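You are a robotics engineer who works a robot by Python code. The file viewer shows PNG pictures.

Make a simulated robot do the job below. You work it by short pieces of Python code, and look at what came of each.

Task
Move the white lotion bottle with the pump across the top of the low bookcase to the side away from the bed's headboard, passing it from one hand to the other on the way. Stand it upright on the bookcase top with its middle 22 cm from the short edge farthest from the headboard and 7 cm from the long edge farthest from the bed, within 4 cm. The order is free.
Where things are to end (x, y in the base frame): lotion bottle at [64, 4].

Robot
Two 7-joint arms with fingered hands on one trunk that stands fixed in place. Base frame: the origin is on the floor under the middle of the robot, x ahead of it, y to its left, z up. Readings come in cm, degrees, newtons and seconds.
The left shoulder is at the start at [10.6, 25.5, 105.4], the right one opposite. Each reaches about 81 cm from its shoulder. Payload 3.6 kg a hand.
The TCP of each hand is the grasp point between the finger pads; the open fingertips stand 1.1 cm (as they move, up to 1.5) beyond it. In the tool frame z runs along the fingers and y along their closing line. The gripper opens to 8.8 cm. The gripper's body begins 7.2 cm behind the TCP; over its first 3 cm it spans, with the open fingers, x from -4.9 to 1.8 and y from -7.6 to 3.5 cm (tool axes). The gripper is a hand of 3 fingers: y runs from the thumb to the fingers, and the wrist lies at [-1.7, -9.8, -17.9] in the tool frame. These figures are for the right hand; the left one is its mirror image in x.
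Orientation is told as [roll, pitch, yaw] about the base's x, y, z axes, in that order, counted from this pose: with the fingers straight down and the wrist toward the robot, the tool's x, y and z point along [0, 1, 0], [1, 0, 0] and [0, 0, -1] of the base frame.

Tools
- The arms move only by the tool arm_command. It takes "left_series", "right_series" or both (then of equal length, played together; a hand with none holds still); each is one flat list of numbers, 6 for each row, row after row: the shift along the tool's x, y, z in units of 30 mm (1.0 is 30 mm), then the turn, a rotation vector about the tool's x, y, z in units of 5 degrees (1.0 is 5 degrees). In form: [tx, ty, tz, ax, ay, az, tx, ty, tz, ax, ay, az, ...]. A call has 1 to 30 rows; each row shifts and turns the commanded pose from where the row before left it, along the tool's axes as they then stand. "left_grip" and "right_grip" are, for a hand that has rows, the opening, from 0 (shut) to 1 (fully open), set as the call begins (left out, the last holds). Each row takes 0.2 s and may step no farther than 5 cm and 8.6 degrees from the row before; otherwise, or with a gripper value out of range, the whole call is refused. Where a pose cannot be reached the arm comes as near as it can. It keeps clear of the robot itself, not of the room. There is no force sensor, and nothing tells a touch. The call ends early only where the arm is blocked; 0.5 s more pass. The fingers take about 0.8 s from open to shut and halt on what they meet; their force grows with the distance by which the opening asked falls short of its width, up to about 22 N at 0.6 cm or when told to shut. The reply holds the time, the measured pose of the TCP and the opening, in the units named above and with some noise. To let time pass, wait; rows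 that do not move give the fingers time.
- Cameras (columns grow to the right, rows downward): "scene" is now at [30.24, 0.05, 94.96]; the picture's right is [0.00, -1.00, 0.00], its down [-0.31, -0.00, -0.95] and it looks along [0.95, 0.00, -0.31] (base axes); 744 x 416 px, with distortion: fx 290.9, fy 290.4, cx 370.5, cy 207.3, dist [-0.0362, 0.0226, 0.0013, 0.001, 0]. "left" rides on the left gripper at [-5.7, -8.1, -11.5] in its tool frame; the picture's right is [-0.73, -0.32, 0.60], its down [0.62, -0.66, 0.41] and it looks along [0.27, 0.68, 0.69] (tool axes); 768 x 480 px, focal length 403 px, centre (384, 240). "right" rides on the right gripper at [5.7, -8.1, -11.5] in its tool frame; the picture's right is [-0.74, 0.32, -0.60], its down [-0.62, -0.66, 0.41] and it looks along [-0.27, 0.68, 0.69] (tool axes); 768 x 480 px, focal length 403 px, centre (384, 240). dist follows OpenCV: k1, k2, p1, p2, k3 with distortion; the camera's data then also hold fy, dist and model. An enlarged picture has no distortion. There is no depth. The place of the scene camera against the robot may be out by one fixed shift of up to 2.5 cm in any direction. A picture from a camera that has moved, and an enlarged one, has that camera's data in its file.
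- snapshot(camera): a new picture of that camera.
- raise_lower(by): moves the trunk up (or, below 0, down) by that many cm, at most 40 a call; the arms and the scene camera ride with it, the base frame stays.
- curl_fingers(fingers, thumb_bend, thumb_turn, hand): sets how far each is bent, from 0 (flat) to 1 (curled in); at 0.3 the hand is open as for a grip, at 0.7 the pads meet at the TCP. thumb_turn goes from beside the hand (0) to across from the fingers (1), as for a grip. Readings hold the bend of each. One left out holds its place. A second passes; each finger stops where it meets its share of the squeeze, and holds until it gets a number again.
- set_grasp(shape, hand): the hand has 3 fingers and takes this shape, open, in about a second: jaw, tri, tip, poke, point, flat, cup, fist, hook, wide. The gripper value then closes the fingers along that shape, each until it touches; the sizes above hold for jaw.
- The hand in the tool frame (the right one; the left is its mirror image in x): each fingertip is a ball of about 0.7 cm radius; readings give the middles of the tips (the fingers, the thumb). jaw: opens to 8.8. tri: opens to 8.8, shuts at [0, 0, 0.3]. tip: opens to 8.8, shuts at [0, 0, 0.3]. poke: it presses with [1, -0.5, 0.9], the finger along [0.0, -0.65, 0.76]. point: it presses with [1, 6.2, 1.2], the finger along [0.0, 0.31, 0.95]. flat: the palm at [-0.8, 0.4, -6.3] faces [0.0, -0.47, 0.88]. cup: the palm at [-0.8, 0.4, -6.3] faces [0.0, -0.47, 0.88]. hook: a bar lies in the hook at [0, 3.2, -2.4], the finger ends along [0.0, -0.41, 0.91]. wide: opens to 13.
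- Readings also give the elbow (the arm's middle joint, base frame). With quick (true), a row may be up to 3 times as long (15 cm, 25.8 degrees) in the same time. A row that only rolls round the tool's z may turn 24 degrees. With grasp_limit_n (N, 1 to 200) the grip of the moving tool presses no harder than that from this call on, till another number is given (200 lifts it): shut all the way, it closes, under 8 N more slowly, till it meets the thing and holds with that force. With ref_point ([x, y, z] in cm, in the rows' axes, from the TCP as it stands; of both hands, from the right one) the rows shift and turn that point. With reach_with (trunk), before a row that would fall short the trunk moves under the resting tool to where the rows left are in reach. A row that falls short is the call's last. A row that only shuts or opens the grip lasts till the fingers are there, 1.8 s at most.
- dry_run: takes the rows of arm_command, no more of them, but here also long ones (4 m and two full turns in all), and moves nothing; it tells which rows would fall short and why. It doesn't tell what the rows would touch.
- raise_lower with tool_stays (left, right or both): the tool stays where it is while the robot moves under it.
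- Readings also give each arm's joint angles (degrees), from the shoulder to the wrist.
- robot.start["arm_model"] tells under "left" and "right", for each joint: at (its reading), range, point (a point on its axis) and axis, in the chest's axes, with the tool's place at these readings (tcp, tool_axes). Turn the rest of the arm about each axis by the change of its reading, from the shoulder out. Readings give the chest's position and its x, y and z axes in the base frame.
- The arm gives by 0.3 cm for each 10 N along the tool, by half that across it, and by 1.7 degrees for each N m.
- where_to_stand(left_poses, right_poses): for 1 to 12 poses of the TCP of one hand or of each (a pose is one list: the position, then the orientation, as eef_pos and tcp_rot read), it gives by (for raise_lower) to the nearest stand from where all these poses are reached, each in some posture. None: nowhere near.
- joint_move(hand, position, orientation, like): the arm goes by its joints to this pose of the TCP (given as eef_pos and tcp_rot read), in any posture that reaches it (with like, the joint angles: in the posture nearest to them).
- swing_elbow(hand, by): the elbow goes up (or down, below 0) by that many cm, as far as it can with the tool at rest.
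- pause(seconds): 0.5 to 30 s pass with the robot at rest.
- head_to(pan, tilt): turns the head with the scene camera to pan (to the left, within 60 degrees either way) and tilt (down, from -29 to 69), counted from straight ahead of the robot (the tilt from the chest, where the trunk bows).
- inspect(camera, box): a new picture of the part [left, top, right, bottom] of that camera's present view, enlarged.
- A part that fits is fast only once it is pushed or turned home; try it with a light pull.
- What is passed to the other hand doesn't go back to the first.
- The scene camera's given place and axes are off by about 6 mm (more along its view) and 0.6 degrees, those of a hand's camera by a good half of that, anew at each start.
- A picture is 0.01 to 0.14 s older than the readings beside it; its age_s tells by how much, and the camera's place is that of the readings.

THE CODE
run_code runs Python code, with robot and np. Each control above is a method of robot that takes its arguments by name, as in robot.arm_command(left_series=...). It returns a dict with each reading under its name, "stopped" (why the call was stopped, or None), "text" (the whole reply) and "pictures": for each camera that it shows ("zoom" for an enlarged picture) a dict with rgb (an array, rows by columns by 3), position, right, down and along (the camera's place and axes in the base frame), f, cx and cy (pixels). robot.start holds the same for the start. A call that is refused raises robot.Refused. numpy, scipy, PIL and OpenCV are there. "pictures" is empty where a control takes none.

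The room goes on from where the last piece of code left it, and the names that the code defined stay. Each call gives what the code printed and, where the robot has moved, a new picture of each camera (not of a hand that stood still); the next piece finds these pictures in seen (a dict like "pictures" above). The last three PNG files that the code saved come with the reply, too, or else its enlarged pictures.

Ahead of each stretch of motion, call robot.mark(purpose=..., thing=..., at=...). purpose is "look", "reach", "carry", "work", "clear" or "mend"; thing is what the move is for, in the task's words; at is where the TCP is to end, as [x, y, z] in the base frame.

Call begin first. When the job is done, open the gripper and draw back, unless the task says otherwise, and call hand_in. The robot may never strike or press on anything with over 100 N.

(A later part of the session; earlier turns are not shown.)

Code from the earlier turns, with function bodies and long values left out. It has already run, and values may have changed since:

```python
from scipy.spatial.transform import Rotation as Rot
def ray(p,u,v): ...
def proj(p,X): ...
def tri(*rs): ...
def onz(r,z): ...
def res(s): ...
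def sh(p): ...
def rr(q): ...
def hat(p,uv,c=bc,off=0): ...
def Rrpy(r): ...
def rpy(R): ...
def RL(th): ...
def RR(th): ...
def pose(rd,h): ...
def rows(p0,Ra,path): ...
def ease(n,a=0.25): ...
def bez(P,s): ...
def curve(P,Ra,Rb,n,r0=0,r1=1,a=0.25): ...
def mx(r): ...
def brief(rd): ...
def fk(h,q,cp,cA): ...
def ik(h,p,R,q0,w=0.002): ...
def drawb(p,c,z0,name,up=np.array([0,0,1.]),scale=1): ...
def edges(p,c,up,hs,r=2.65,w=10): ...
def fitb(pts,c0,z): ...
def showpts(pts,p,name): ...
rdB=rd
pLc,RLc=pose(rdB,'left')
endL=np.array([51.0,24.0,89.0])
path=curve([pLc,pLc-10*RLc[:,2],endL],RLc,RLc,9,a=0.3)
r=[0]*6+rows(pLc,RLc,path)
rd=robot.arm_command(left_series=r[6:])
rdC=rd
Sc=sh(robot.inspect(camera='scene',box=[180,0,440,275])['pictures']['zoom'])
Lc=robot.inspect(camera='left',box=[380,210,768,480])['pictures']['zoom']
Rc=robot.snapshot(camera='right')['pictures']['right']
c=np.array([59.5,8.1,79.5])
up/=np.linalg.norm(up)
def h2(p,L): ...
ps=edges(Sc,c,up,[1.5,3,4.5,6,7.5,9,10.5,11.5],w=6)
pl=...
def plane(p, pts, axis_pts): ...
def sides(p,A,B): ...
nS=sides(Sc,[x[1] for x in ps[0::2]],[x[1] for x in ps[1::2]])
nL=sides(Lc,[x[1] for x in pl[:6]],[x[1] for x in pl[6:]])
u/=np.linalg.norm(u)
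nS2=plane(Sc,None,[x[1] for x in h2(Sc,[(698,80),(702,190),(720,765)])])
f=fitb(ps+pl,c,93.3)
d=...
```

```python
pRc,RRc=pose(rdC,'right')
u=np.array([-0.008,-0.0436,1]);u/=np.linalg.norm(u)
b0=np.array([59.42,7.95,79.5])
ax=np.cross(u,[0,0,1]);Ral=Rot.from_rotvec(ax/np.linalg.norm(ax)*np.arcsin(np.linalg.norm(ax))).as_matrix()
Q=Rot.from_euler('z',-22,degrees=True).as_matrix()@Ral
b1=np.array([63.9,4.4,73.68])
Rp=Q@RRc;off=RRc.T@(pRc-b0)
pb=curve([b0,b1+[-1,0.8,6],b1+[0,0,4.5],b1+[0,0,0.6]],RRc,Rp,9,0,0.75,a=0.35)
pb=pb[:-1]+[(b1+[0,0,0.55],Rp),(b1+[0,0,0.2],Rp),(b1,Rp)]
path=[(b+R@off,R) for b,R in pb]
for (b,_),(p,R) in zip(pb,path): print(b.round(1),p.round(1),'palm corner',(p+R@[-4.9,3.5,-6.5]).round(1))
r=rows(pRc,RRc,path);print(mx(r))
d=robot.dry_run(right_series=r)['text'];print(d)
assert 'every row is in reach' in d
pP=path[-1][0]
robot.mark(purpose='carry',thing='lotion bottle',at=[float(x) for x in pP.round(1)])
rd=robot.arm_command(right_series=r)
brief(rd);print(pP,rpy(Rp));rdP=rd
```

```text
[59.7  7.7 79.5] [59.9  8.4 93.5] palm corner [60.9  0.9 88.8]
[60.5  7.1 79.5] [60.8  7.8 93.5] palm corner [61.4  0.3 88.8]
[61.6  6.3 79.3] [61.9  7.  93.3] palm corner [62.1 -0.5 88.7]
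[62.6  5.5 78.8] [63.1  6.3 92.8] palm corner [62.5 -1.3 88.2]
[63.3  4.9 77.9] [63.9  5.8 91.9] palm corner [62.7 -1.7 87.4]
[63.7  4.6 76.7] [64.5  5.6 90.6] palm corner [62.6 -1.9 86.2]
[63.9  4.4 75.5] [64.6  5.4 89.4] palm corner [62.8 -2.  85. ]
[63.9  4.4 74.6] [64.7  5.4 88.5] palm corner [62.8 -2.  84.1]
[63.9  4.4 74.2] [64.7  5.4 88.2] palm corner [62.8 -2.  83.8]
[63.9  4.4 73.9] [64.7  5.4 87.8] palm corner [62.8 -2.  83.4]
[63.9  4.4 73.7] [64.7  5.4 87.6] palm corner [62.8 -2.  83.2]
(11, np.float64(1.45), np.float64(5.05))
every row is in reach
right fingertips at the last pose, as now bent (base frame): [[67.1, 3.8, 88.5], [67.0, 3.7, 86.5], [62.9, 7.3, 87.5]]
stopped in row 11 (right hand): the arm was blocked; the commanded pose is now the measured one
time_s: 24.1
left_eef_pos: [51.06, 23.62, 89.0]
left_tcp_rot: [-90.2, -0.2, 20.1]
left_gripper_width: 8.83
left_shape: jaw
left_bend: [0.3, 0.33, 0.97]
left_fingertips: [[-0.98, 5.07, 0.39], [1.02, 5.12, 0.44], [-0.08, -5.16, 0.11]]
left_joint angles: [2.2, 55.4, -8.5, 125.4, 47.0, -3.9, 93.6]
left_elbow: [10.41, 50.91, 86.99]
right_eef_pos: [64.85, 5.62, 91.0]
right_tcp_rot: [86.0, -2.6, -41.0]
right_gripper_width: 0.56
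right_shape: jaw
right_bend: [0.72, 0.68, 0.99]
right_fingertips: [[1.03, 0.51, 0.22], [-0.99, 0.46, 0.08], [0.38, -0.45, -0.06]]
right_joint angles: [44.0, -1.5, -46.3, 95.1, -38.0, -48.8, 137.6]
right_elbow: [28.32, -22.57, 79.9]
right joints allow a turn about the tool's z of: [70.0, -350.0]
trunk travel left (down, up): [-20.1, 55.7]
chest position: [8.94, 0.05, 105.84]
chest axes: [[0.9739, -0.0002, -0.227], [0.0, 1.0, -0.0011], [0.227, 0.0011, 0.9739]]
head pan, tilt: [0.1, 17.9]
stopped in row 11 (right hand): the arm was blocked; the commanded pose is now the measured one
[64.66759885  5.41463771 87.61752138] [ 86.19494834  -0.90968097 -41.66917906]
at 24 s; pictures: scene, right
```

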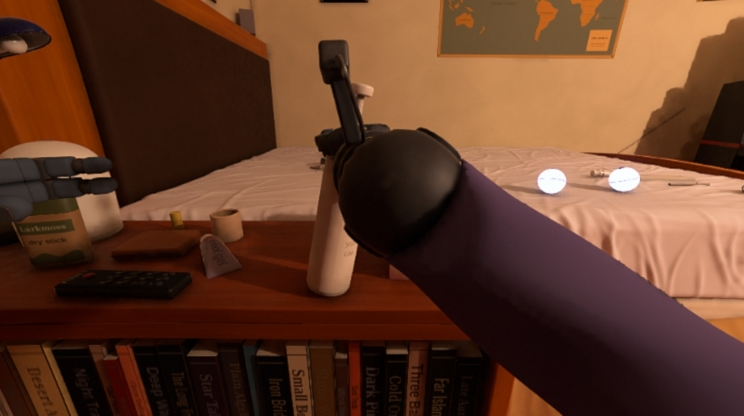

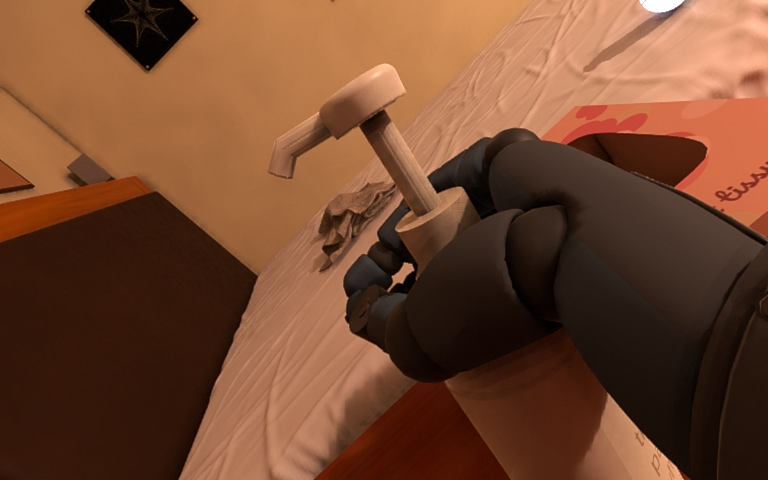

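```python
Rm=seen['right']
Sm=sh(robot.inspect(camera='scene',box=[230,60,470,320])['pictures']['zoom'])
Lm=robot.inspect(camera='left',box=[380,210,768,480])['pictures']['zoom']
Sm2=sh(robot.inspect(camera='scene',box=[280,220,420,320])['pictures']['zoom'])
```

```text
at 24 s; pictures: 054_zoom.png, 055_zoom.png, 056_zoom.png
```

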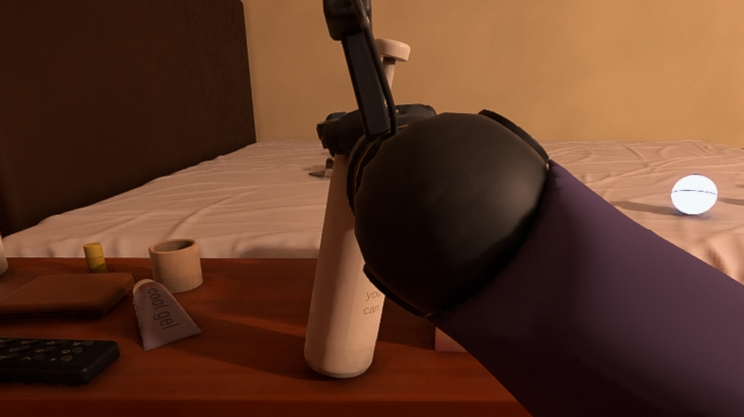

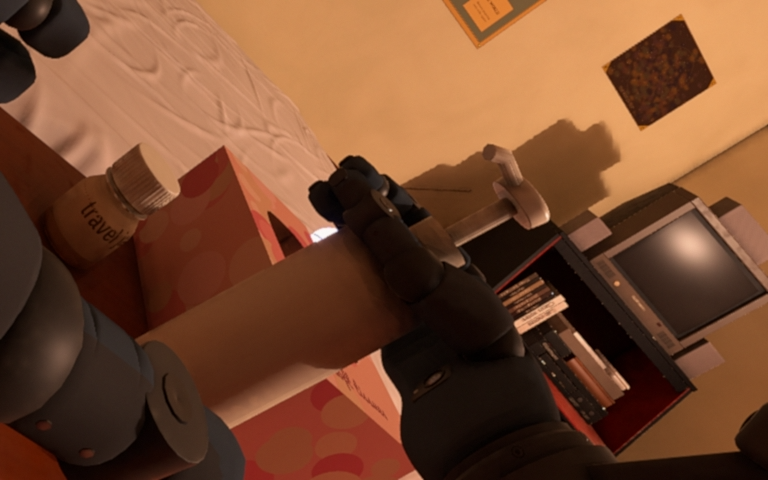

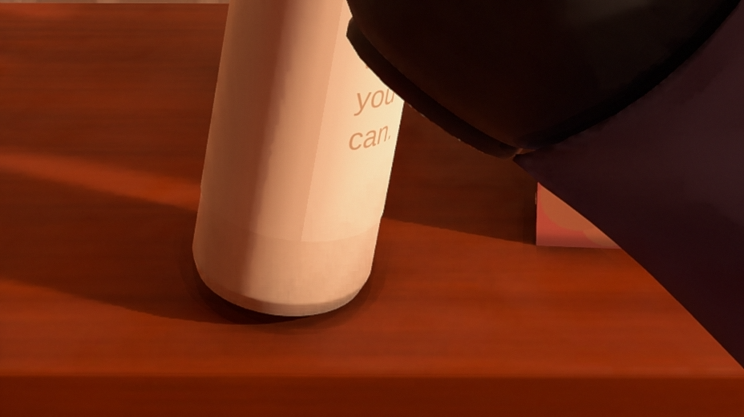

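```python
A=[(227,10),(214,100),(203,175),(194,240)];B=[(402,105),(390,170),(383,215),(373,268)]
nS=sides(Sm2,A,B)
A2=[(150,331),(210,298),(270,266),(330,237)];B2=[(235,427),(280,400),(320,377),(380,346)]
nL=sides(Lm,A2,B2)
u=np.cross(nS,nL);u*=np.sign(u[2]);u/=np.linalg.norm(u);print(np.degrees(u[:2]))
pts=[(Sm2,x) for x in A+B]+[(Lm,x) for x in A2+B2]+[(Sm,(335,160)),(Sm,(326,215)),(Sm,(315,280))]
f=fitb(pts,[62,5],74.1);print(f.x.round(3),np.degrees(f.x[2:4]).round(1),f.fun.round(2))
st=tri(ray(Sm,389,59),ray(Lm,513,207),ray(Rm,373,120));print('stemtop',st,tri(ray(Lm,513,207),ray(Rm,373,120)))
nk=tri(ray(Lm,446,238),ray(Rm,429,209));print('neck',nk)
um=np.array([f.x[2],f.x[3],1]);um/=np.linalg.norm(um);bm=np.array([f.x[0],f.x[1],74.1])
pm,Rmm=pose(rdP,'right')
for h in (14,16.2,18,19.4): print(h,(bm+h*um).round(1),'tool',(Rmm.T@(bm+h*um-pm)).round(1))
print('axis in tool',Rmm.T@um)
drawb(Sm,bm,bm[2],'a.png',um,scale=2);drawb(Lm,bm,bm[2],'b.png',um,scale=2);drawb(Rm,bm,bm[2],'c.png',um,scale=2)
```

```text
[  2.88023695 -10.17500283]
[61.164  5.645  0.071 -0.199  2.663] [  4.1 -11.4] [ 0.1   0.06  0.03 -0.01 -0.03  0.    0.06  0.08  0.03  0.01 -0.06 -0.23
  0.07 -0.04 -0.1  -0.06 -0.03 -0.02  0.02]
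stemtop (array([62.44074218,  1.24394923, 96.35092078]), [0.23, 0.31, 0.14]) (array([62.59885103,  1.10249592, 96.24648448]), [0.2, 0.2])
neck (array([62.85756612,  1.56022963, 93.15240421]), [0.28, 0.28])
14 [62.1  2.9 87.8] tool [-3.4 -0.4 -3.6]
16.2 [62.3  2.5 90. ] tool [-1.3  0.1 -4. ]
18 [62.4  2.1 91.7] tool [ 0.4  0.5 -4.3]
19.4 [62.5  1.9 93.1] tool [ 1.7  0.8 -4.5]
axis in tool [ 0.95985866  0.22417803 -0.16856914]
at 24 s; pictures: a.png, b.png, c.png
```

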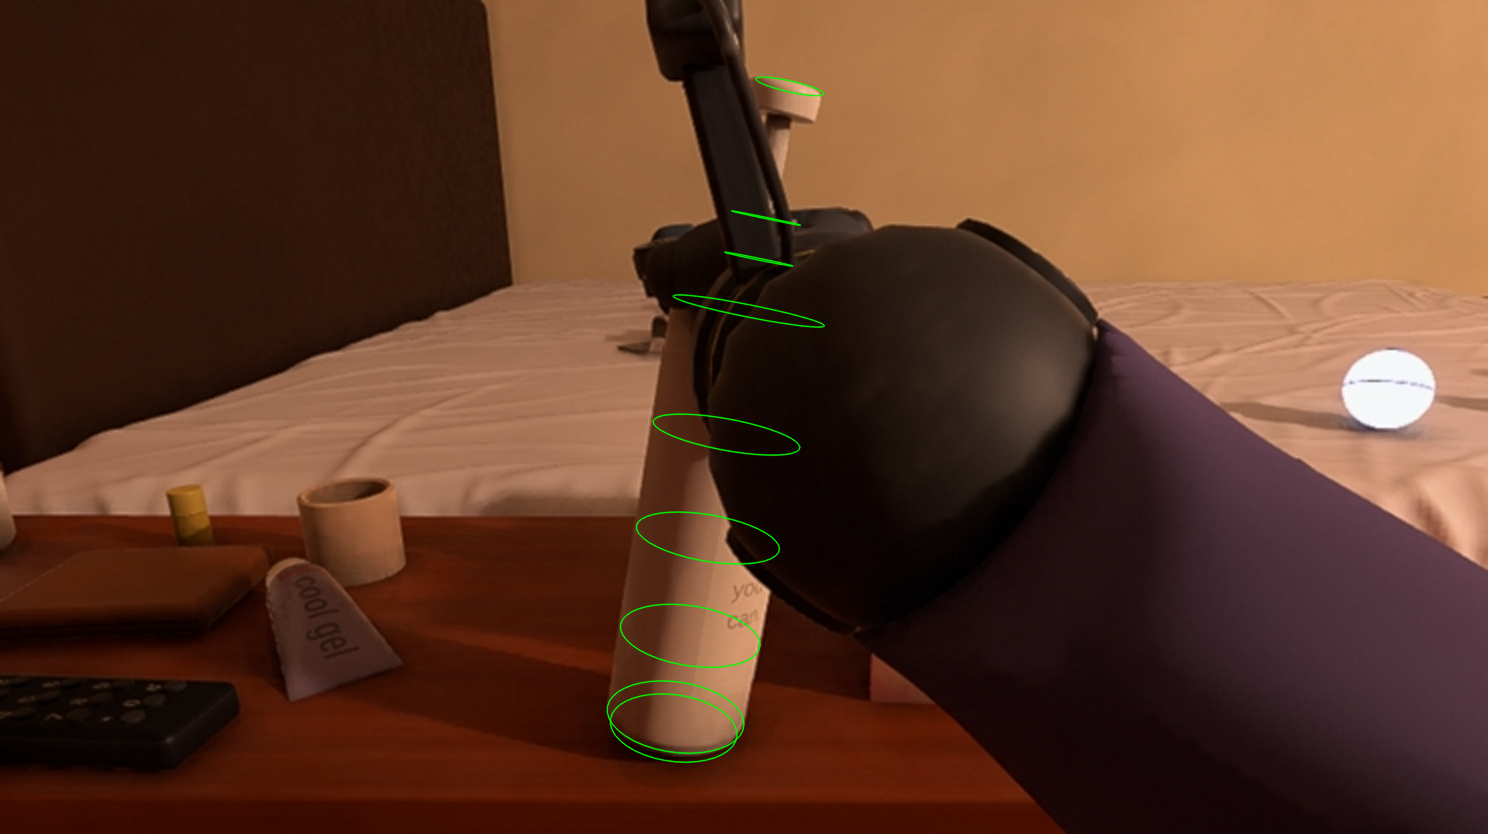

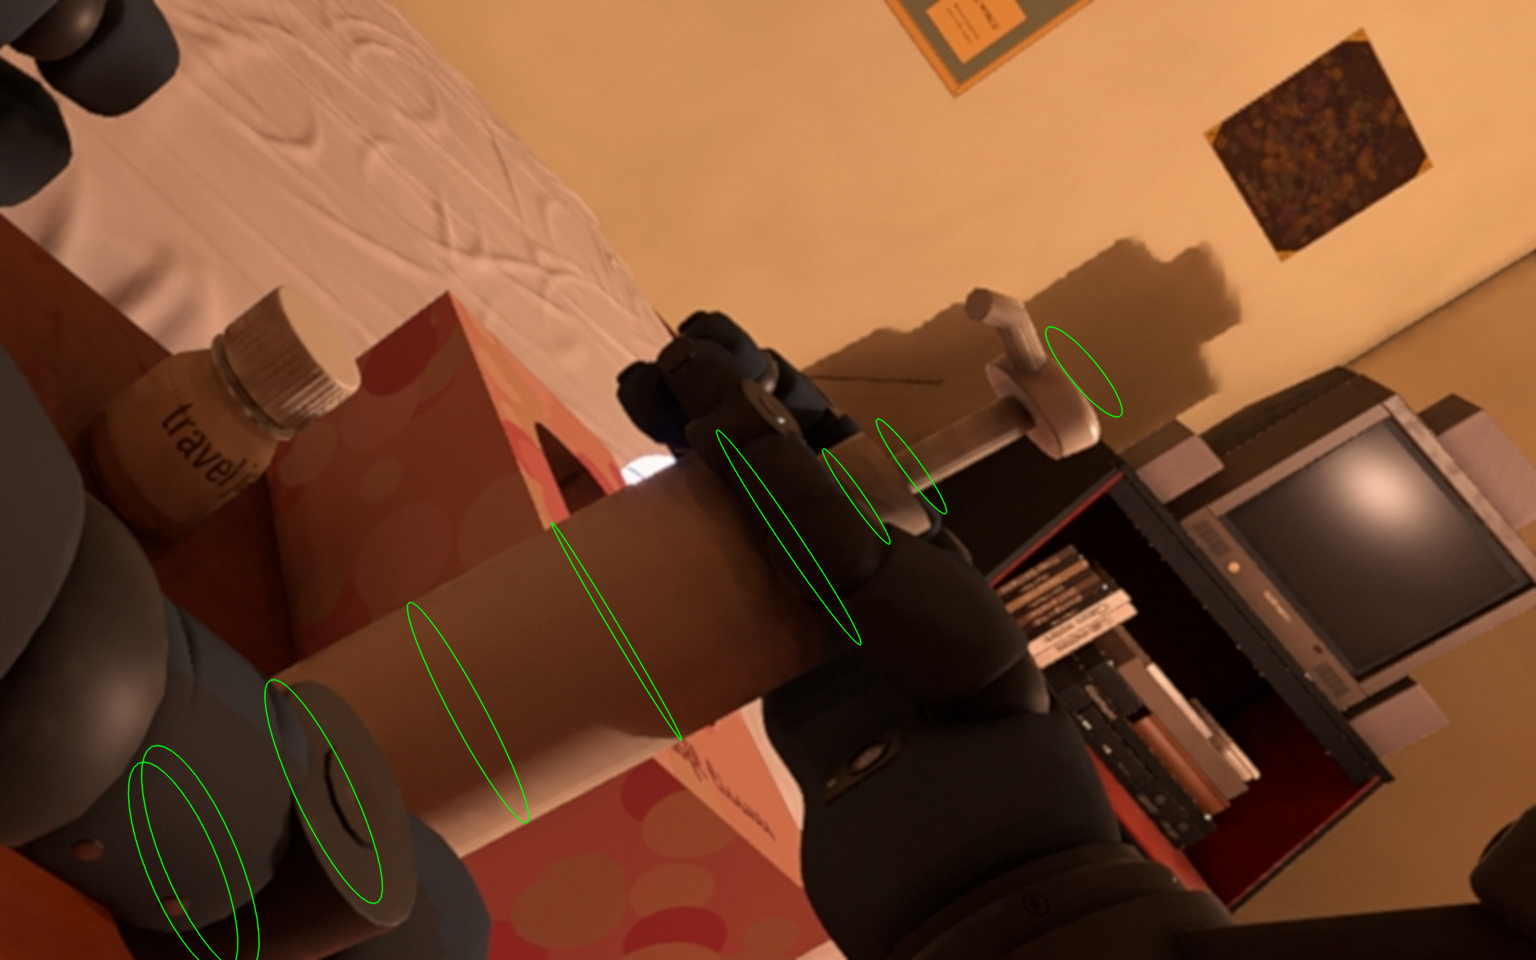

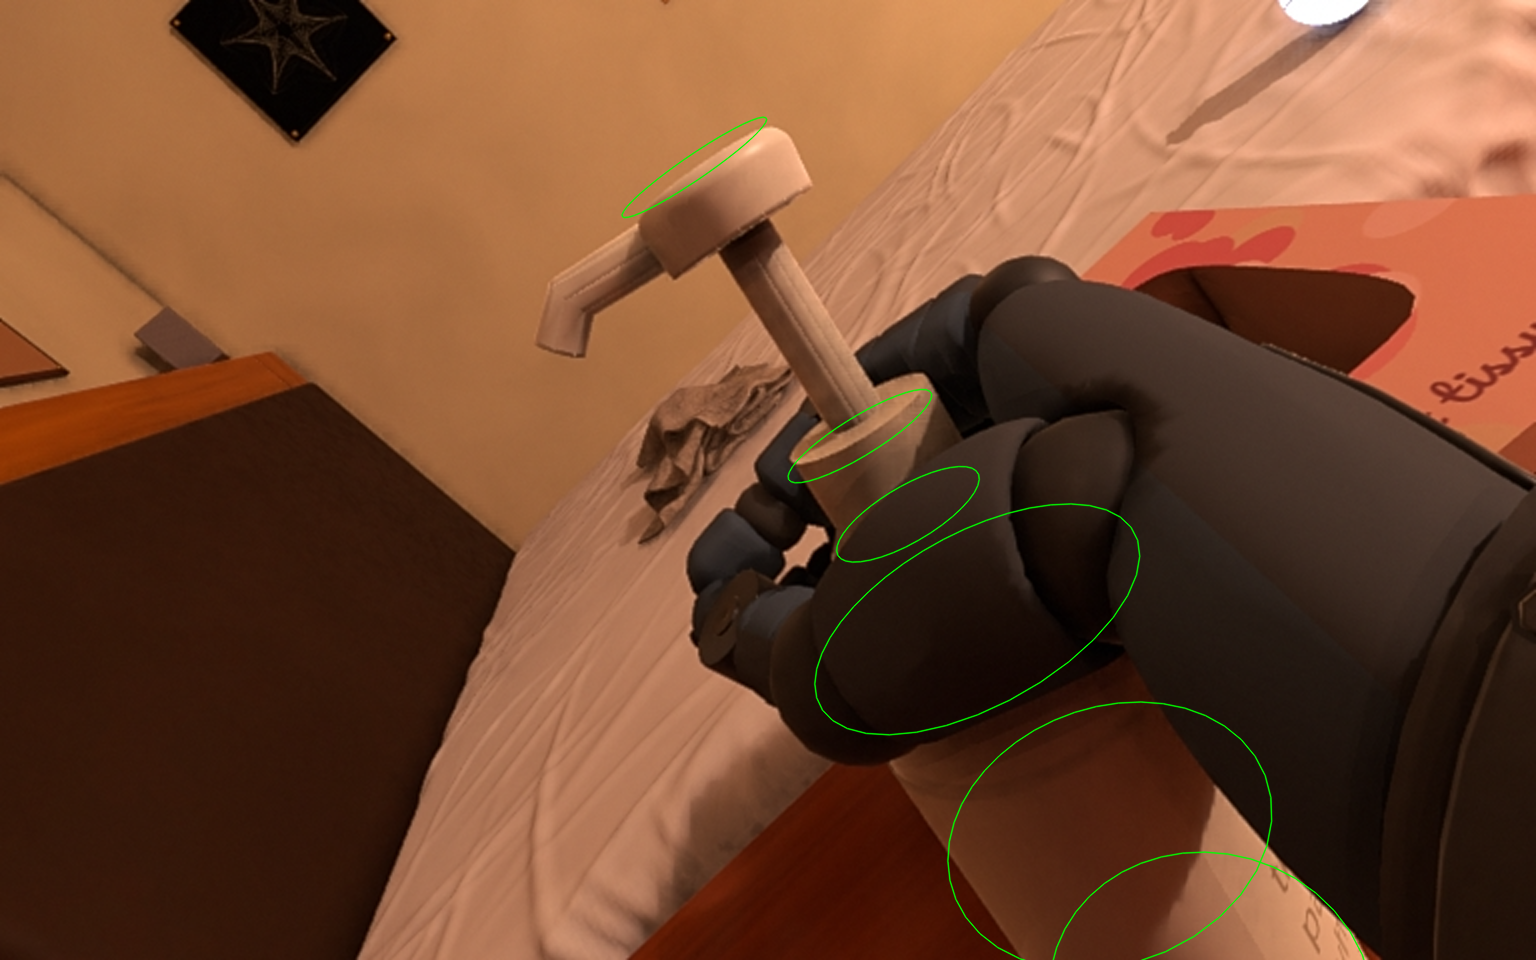

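```python
um=np.array([0.065,-0.197,1]);um/=np.linalg.norm(um)
ld=np.array([um[0],um[1],0]);ld/=np.linalg.norm(ld)
piv=np.array([61.2,5.65,73.7])+2.45*ld
ax=np.cross(um,[0,0,1]);ang=np.arcsin(np.linalg.norm(ax));ax/=np.linalg.norm(ax)
ring=bm+17.3*um;offr=Rmm.T@(pm-ring)
path=[]
for s in ease(7,0.35):
    Qb=Rot.from_rotvec(ax*ang*s).as_matrix();Qh=Rot.from_rotvec(ax*ang*s*0.6).as_matrix()
    R=Qh@Rmm
    path.append((piv+Qb@(ring-piv)+R@offr+[0,0,0.3*min(1,2*s)],R))
r=rows(pm,Rmm,path);print(mx(r),np.degrees(ang),path[-1][0],rpy(path[-1][1]))
d=robot.dry_run(right_series=r)['text'];print(d)
assert 'every row is in reach' in d
robot.mark(purpose='mend',thing='lotion bottle',at=[float(x) for x in path[-1][0].round(1)])
rd=robot.arm_command(right_series=r)
brief(rd);rdM=rd
```

```text
(7, np.float64(0.78), np.float64(1.55)) 11.719575479973372 [63.74654413  8.96432009 90.86772045] [ 82.3712899   -8.63460986 -40.64419834]
every row is in reach
right fingertips at the last pose, as now bent (base frame): [[64.1, 8.8, 91.8], [64.2, 8.4, 89.8], [63.3, 9.1, 91.1]]
None
time_s: 26.1
left_eef_pos: [51.07, 23.62, 88.98]
left_tcp_rot: [-90.2, -0.2, 20.1]
left_gripper_width: 8.83
left_shape: jaw
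left_bend: [0.3, 0.33, 0.97]
left_fingertips: [[-0.98, 5.07, 0.39], [1.02, 5.12, 0.44], [-0.08, -5.16, 0.11]]
left_joint angles: [2.1, 55.4, -8.5, 125.3, 46.9, -3.8, 93.6]
left_elbow: [9.71, 50.95, 87.22]
right_eef_pos: [63.76, 8.84, 90.87]
right_tcp_rot: [82.4, -8.1, -40.6]
right_gripper_width: 0.02
right_shape: jaw
right_bend: [0.72, 0.71, 1.0]
right_fingertips: [[0.96, 0.38, 0.42], [-0.98, 0.37, 0.34], [0.39, -0.34, 0.03]]
right_joint angles: [49.8, -1.2, -55.8, 92.6, -40.2, -55.6, 140.4]
right_elbow: [30.63, -22.39, 81.22]
right joints allow a turn about the tool's z of: [70.0, -260.0]
trunk travel left (down, up): [-20.1, 55.7]
chest position: [8.96, 0.05, 105.86]
chest axes: [[0.9739, -0.0003, -0.227], [0.0, 1.0, -0.0011], [0.227, 0.0011, 0.9739]]
head pan, tilt: [0.1, 17.9]
at 26 s; pictures: scene, right
```

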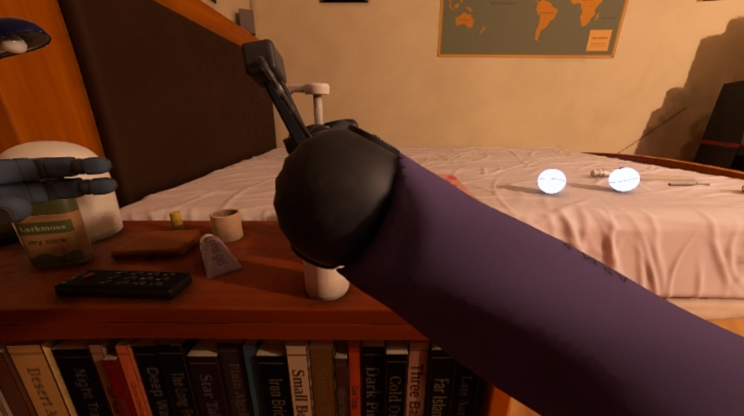

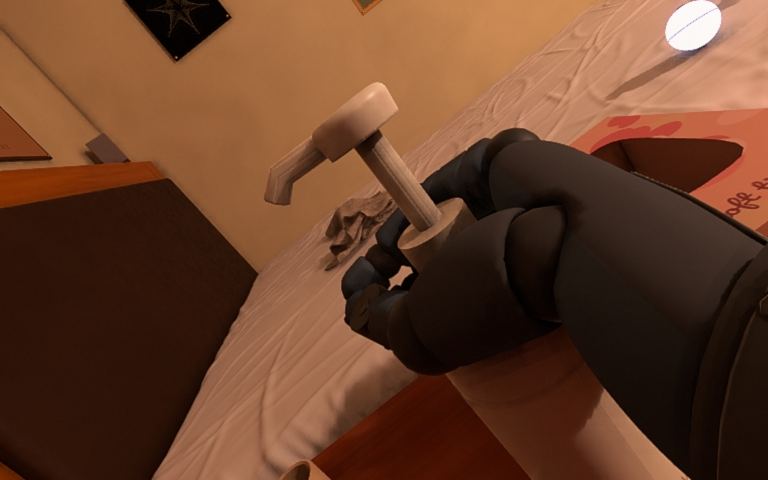

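```python
Rn=seen['right']
Sn=sh(robot.inspect(camera='scene',box=[230,60,470,320])['pictures']['zoom'])
Ln=robot.inspect(camera='left',box=[380,210,768,480])['pictures']['zoom']
c=np.array([61.2,5.65,73.6]);up=np.array([0,0,1.])
drawb(Sn,c,c[2],'a.png',up,scale=2);drawb(Ln,c,c[2],'b.png',up,scale=2);drawb(Rn,c,c[2],'c.png',up,scale=2)
```

```text
at 26 s; pictures: a.png, b.png, c.png
```

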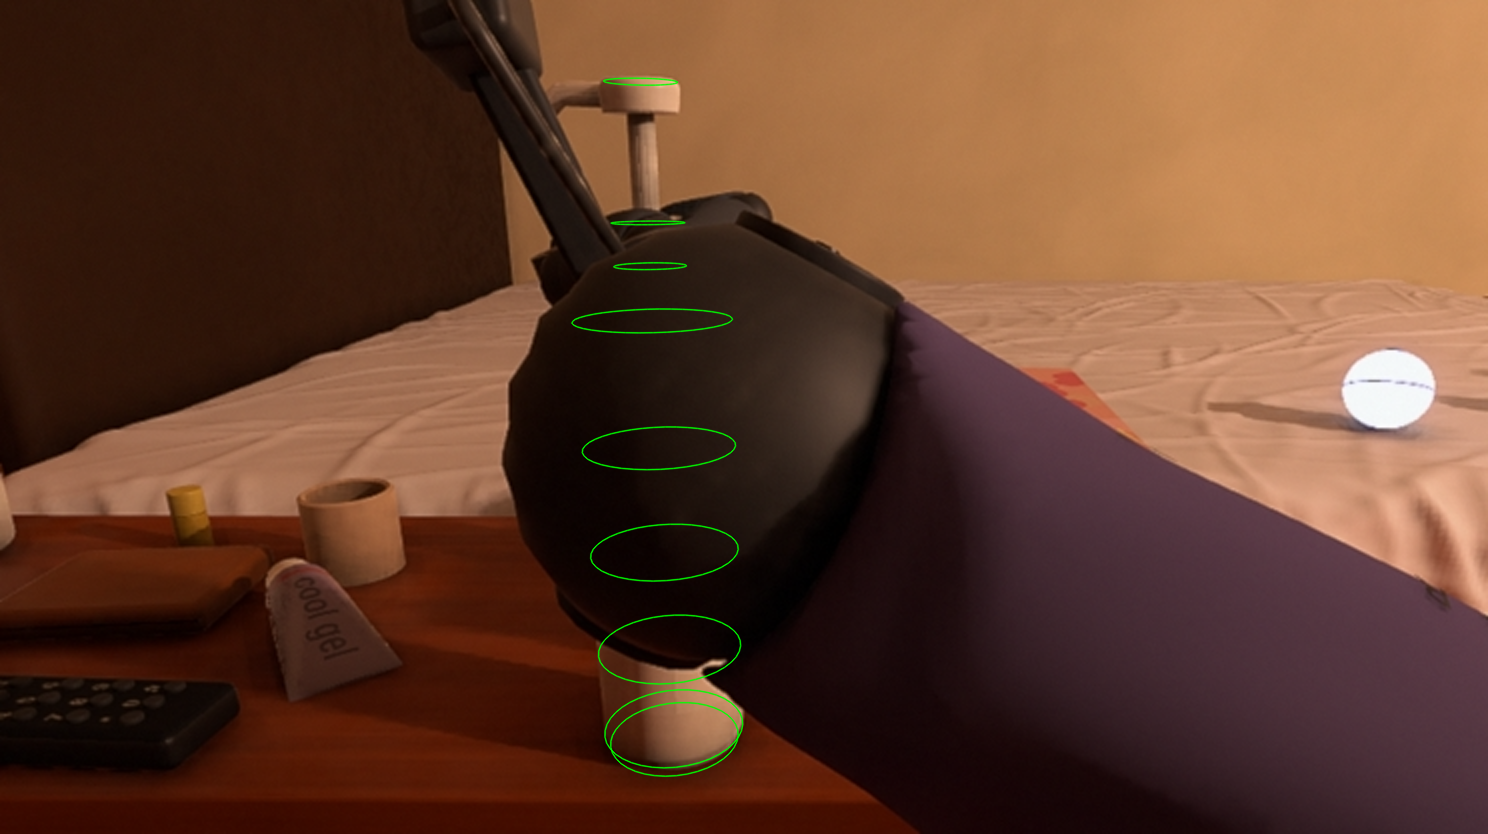

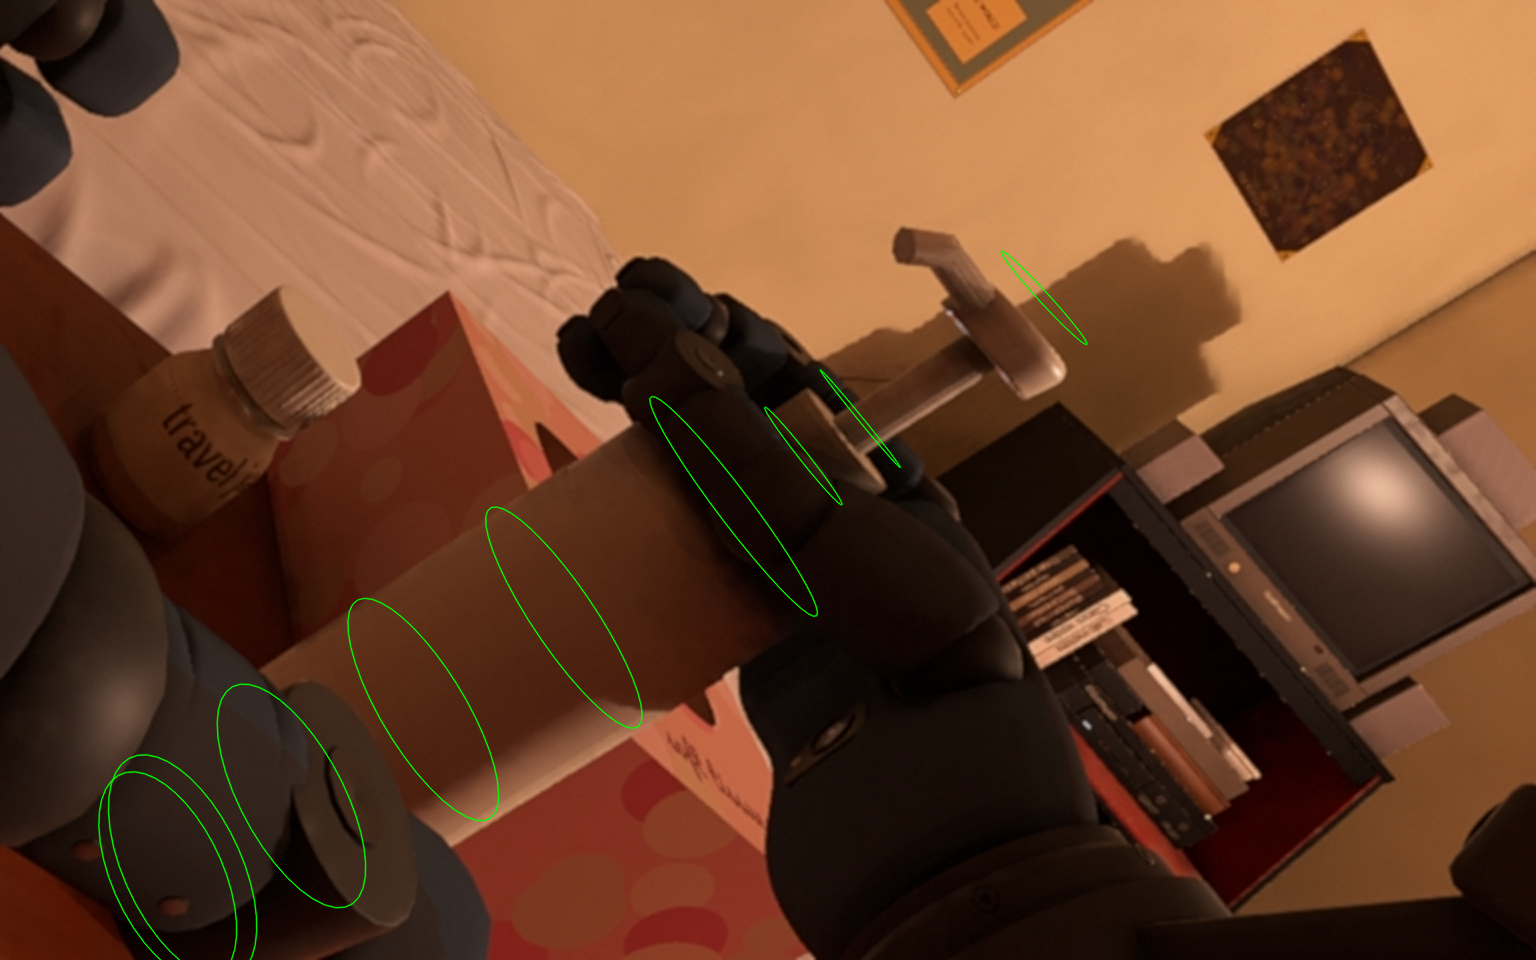

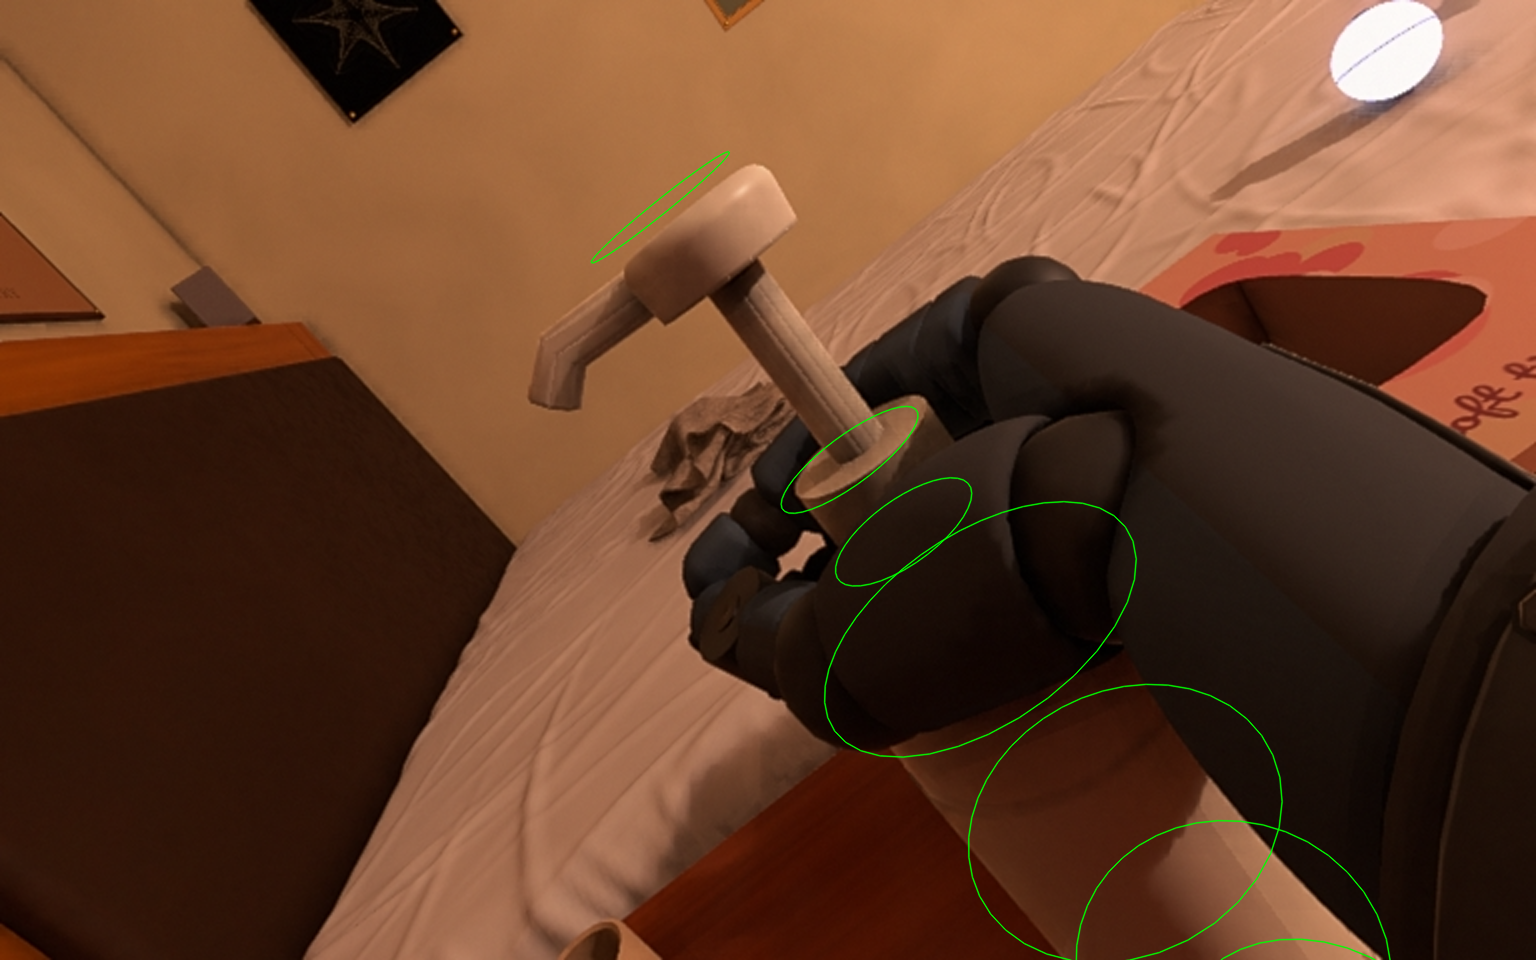

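```python
pn,Rn_=pose(rdM,'right')
bn=np.array([61.3,5.6])
Rg2=RR(47)@Rot.from_rotvec([0,3,0],degrees=True).as_matrix()
if Rg2[2,2]>0: Rg2=RR(47)@Rot.from_rotvec([0,-3,0],degrees=True).as_matrix()
g2=np.array([bn[0],bn[1],87.0])
path=curve([pn,[g2[0]+0.3,g2[1]+0.4,90.3],g2],Rn_,Rg2,7,0,0.8,a=0.35)
for p,R in path:
    a=R.T@(np.r_[bn,p[2]]-p);b=R.T@(np.r_[bn,p[2]-4.5]-p);print(p.round(1),a.round(1),b.round(1))
r=rows(pn,Rn_,path);print(mx(r),rpy(Rg2))
d=robot.dry_run(right_series=r)['text'];print(d)
assert 'every row is in reach' in d
robot.mark(purpose='mend',thing='lotion bottle',at=[float(x) for x in g2.round(1)])
rd=robot.arm_command(right_series=[0]*6,right_grip=1.0)
print(rd['stopped'],rd['right_gripper_width'])
```

```text
[63.6  8.6 90.8] [-0.5  0.2 -3.7] [-4.9 -0.4 -3.1]
[63.   7.9 90.6] [-0.3  0.2 -2.9] [-4.8 -0.3 -2.3]
[62.4  7.  90. ] [-0.2  0.1 -1.7] [-4.6 -0.2 -1.3]
[61.8  6.3 89.2] [-0.1  0.1 -0.8] [-4.5 -0.1 -0.5]
[61.5  5.8 88.1] [-0.   0.  -0.3] [-4.5  0.  -0. ]
[61.3  5.6 87.3] [-0.   0.  -0.1] [-4.5  0.   0.2]
[61.3  5.6 87. ] [0. 0. 0.] [-4.5 -0.   0.2]
(7, np.float64(1.27), np.float64(2.62)) [ 87.   0. -43.]
every row is in reach
right fingertips at the last pose, as now bent (base frame): [[61.8, 5.6, 87.8], [61.8, 5.5, 85.8], [61.1, 5.8, 87.2]]
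None 8.17
at 29 s; pictures: scene, right
```

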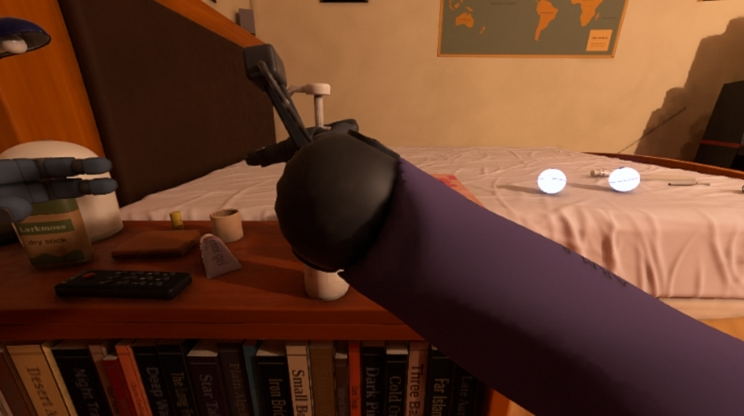

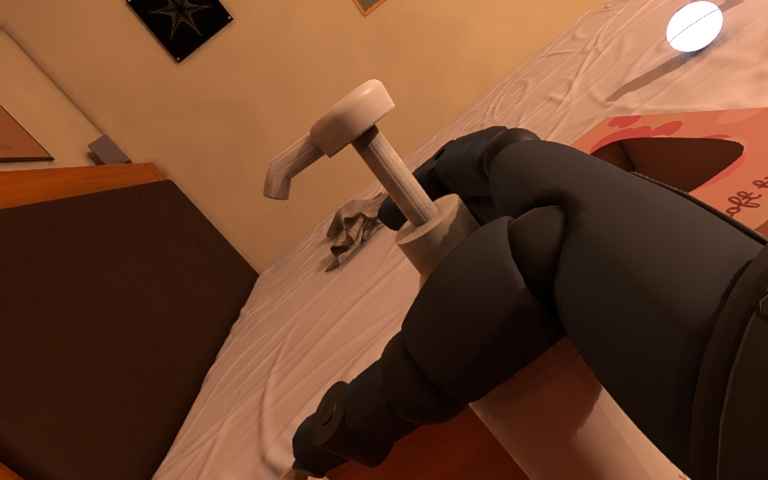

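```python
rd=robot.arm_command(right_series=r)
brief(rd);rdN=rd
Ro=rd['pictures']['right']
So=sh(robot.inspect(camera='scene',box=[230,60,470,320])['pictures']['zoom'])
Lo=robot.inspect(camera='left',box=[380,210,768,480])['pictures']['zoom']
c=np.array([61.3,5.6,73.5]);up=np.array([0,0,1.])
drawb(So,c,c[2],'a.png',up,scale=2);drawb(Lo,c,c[2],'b.png',up,scale=2);drawb(Ro,c,c[2],'c.png',up,scale=2)
```

```text
None
time_s: 32.4
left_eef_pos: [51.08, 23.63, 88.96]
left_tcp_rot: [-90.2, -0.2, 20.1]
left_gripper_width: 8.83
left_shape: jaw
left_bend: [0.3, 0.33, 0.97]
left_fingertips: [[-0.98, 5.07, 0.39], [1.02, 5.12, 0.44], [-0.08, -5.16, 0.11]]
left_joint angles: [2.1, 55.4, -8.6, 125.2, 46.9, -3.7, 93.5]
left_elbow: [9.71, 50.95, 87.22]
right_eef_pos: [61.19, 5.67, 86.81]
right_tcp_rot: [87.1, -0.1, -42.8]
right_gripper_width: 8.17
right_shape: jaw
right_bend: [0.3, 0.36, 0.97]
right_fingertips: [[0.96, 5.08, 0.5], [-0.95, 5.06, 0.46], [-0.03, -5.13, 0.11]]
right_joint angles: [41.0, 2.9, -55.0, 97.5, -45.9, -54.3, 151.5]
right_elbow: [26.75, -24.81, 78.46]
right joints allow a turn about the tool's z of: [80.0, -350.0]
trunk travel left (down, up): [-20.1, 55.7]
chest position: [8.93, 0.04, 105.93]
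chest axes: [[0.974, -0.0002, -0.2266], [0.0, 1.0, -0.0011], [0.2266, 0.0011, 0.974]]
head pan, tilt: [0.1, 17.9]
Traceback (most recent call last):
  File "code27", line 4, in <module>
    Ro=rd['pictures']['right']
       ~~~~~~~~~~~~~~^^^^^^^^^
KeyError: 'right'
at 33 s; pictures: scene, right
```

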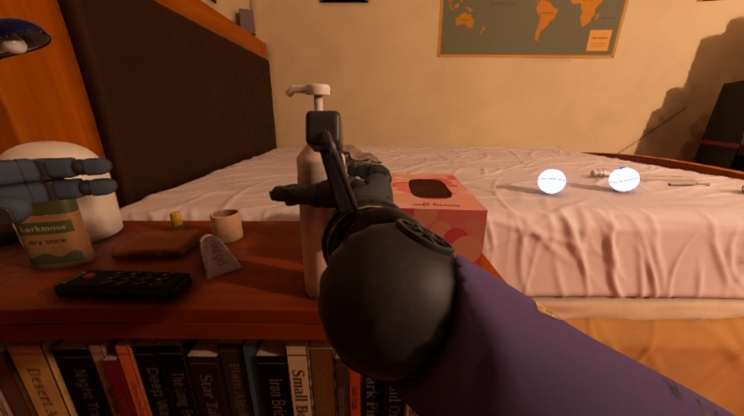

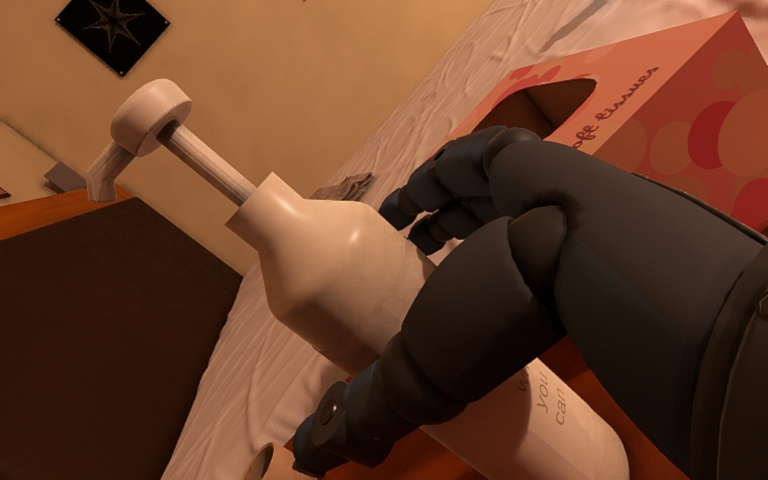

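```python
Ro=seen['right']
So=sh(robot.inspect(camera='scene',box=[230,60,470,320])['pictures']['zoom'])
Lo=robot.inspect(camera='left',box=[380,210,768,480])['pictures']['zoom']
c=np.array([61.3,5.6,73.5]);up=np.array([0,0,1.])
drawb(So,c,c[2],'a.png',up,scale=2);drawb(Lo,c,c[2],'b.png',up,scale=2);drawb(Ro,c,c[2],'c.png',up,scale=2)
```

```text
at 36 s; pictures: a.png, b.png, c.png
```

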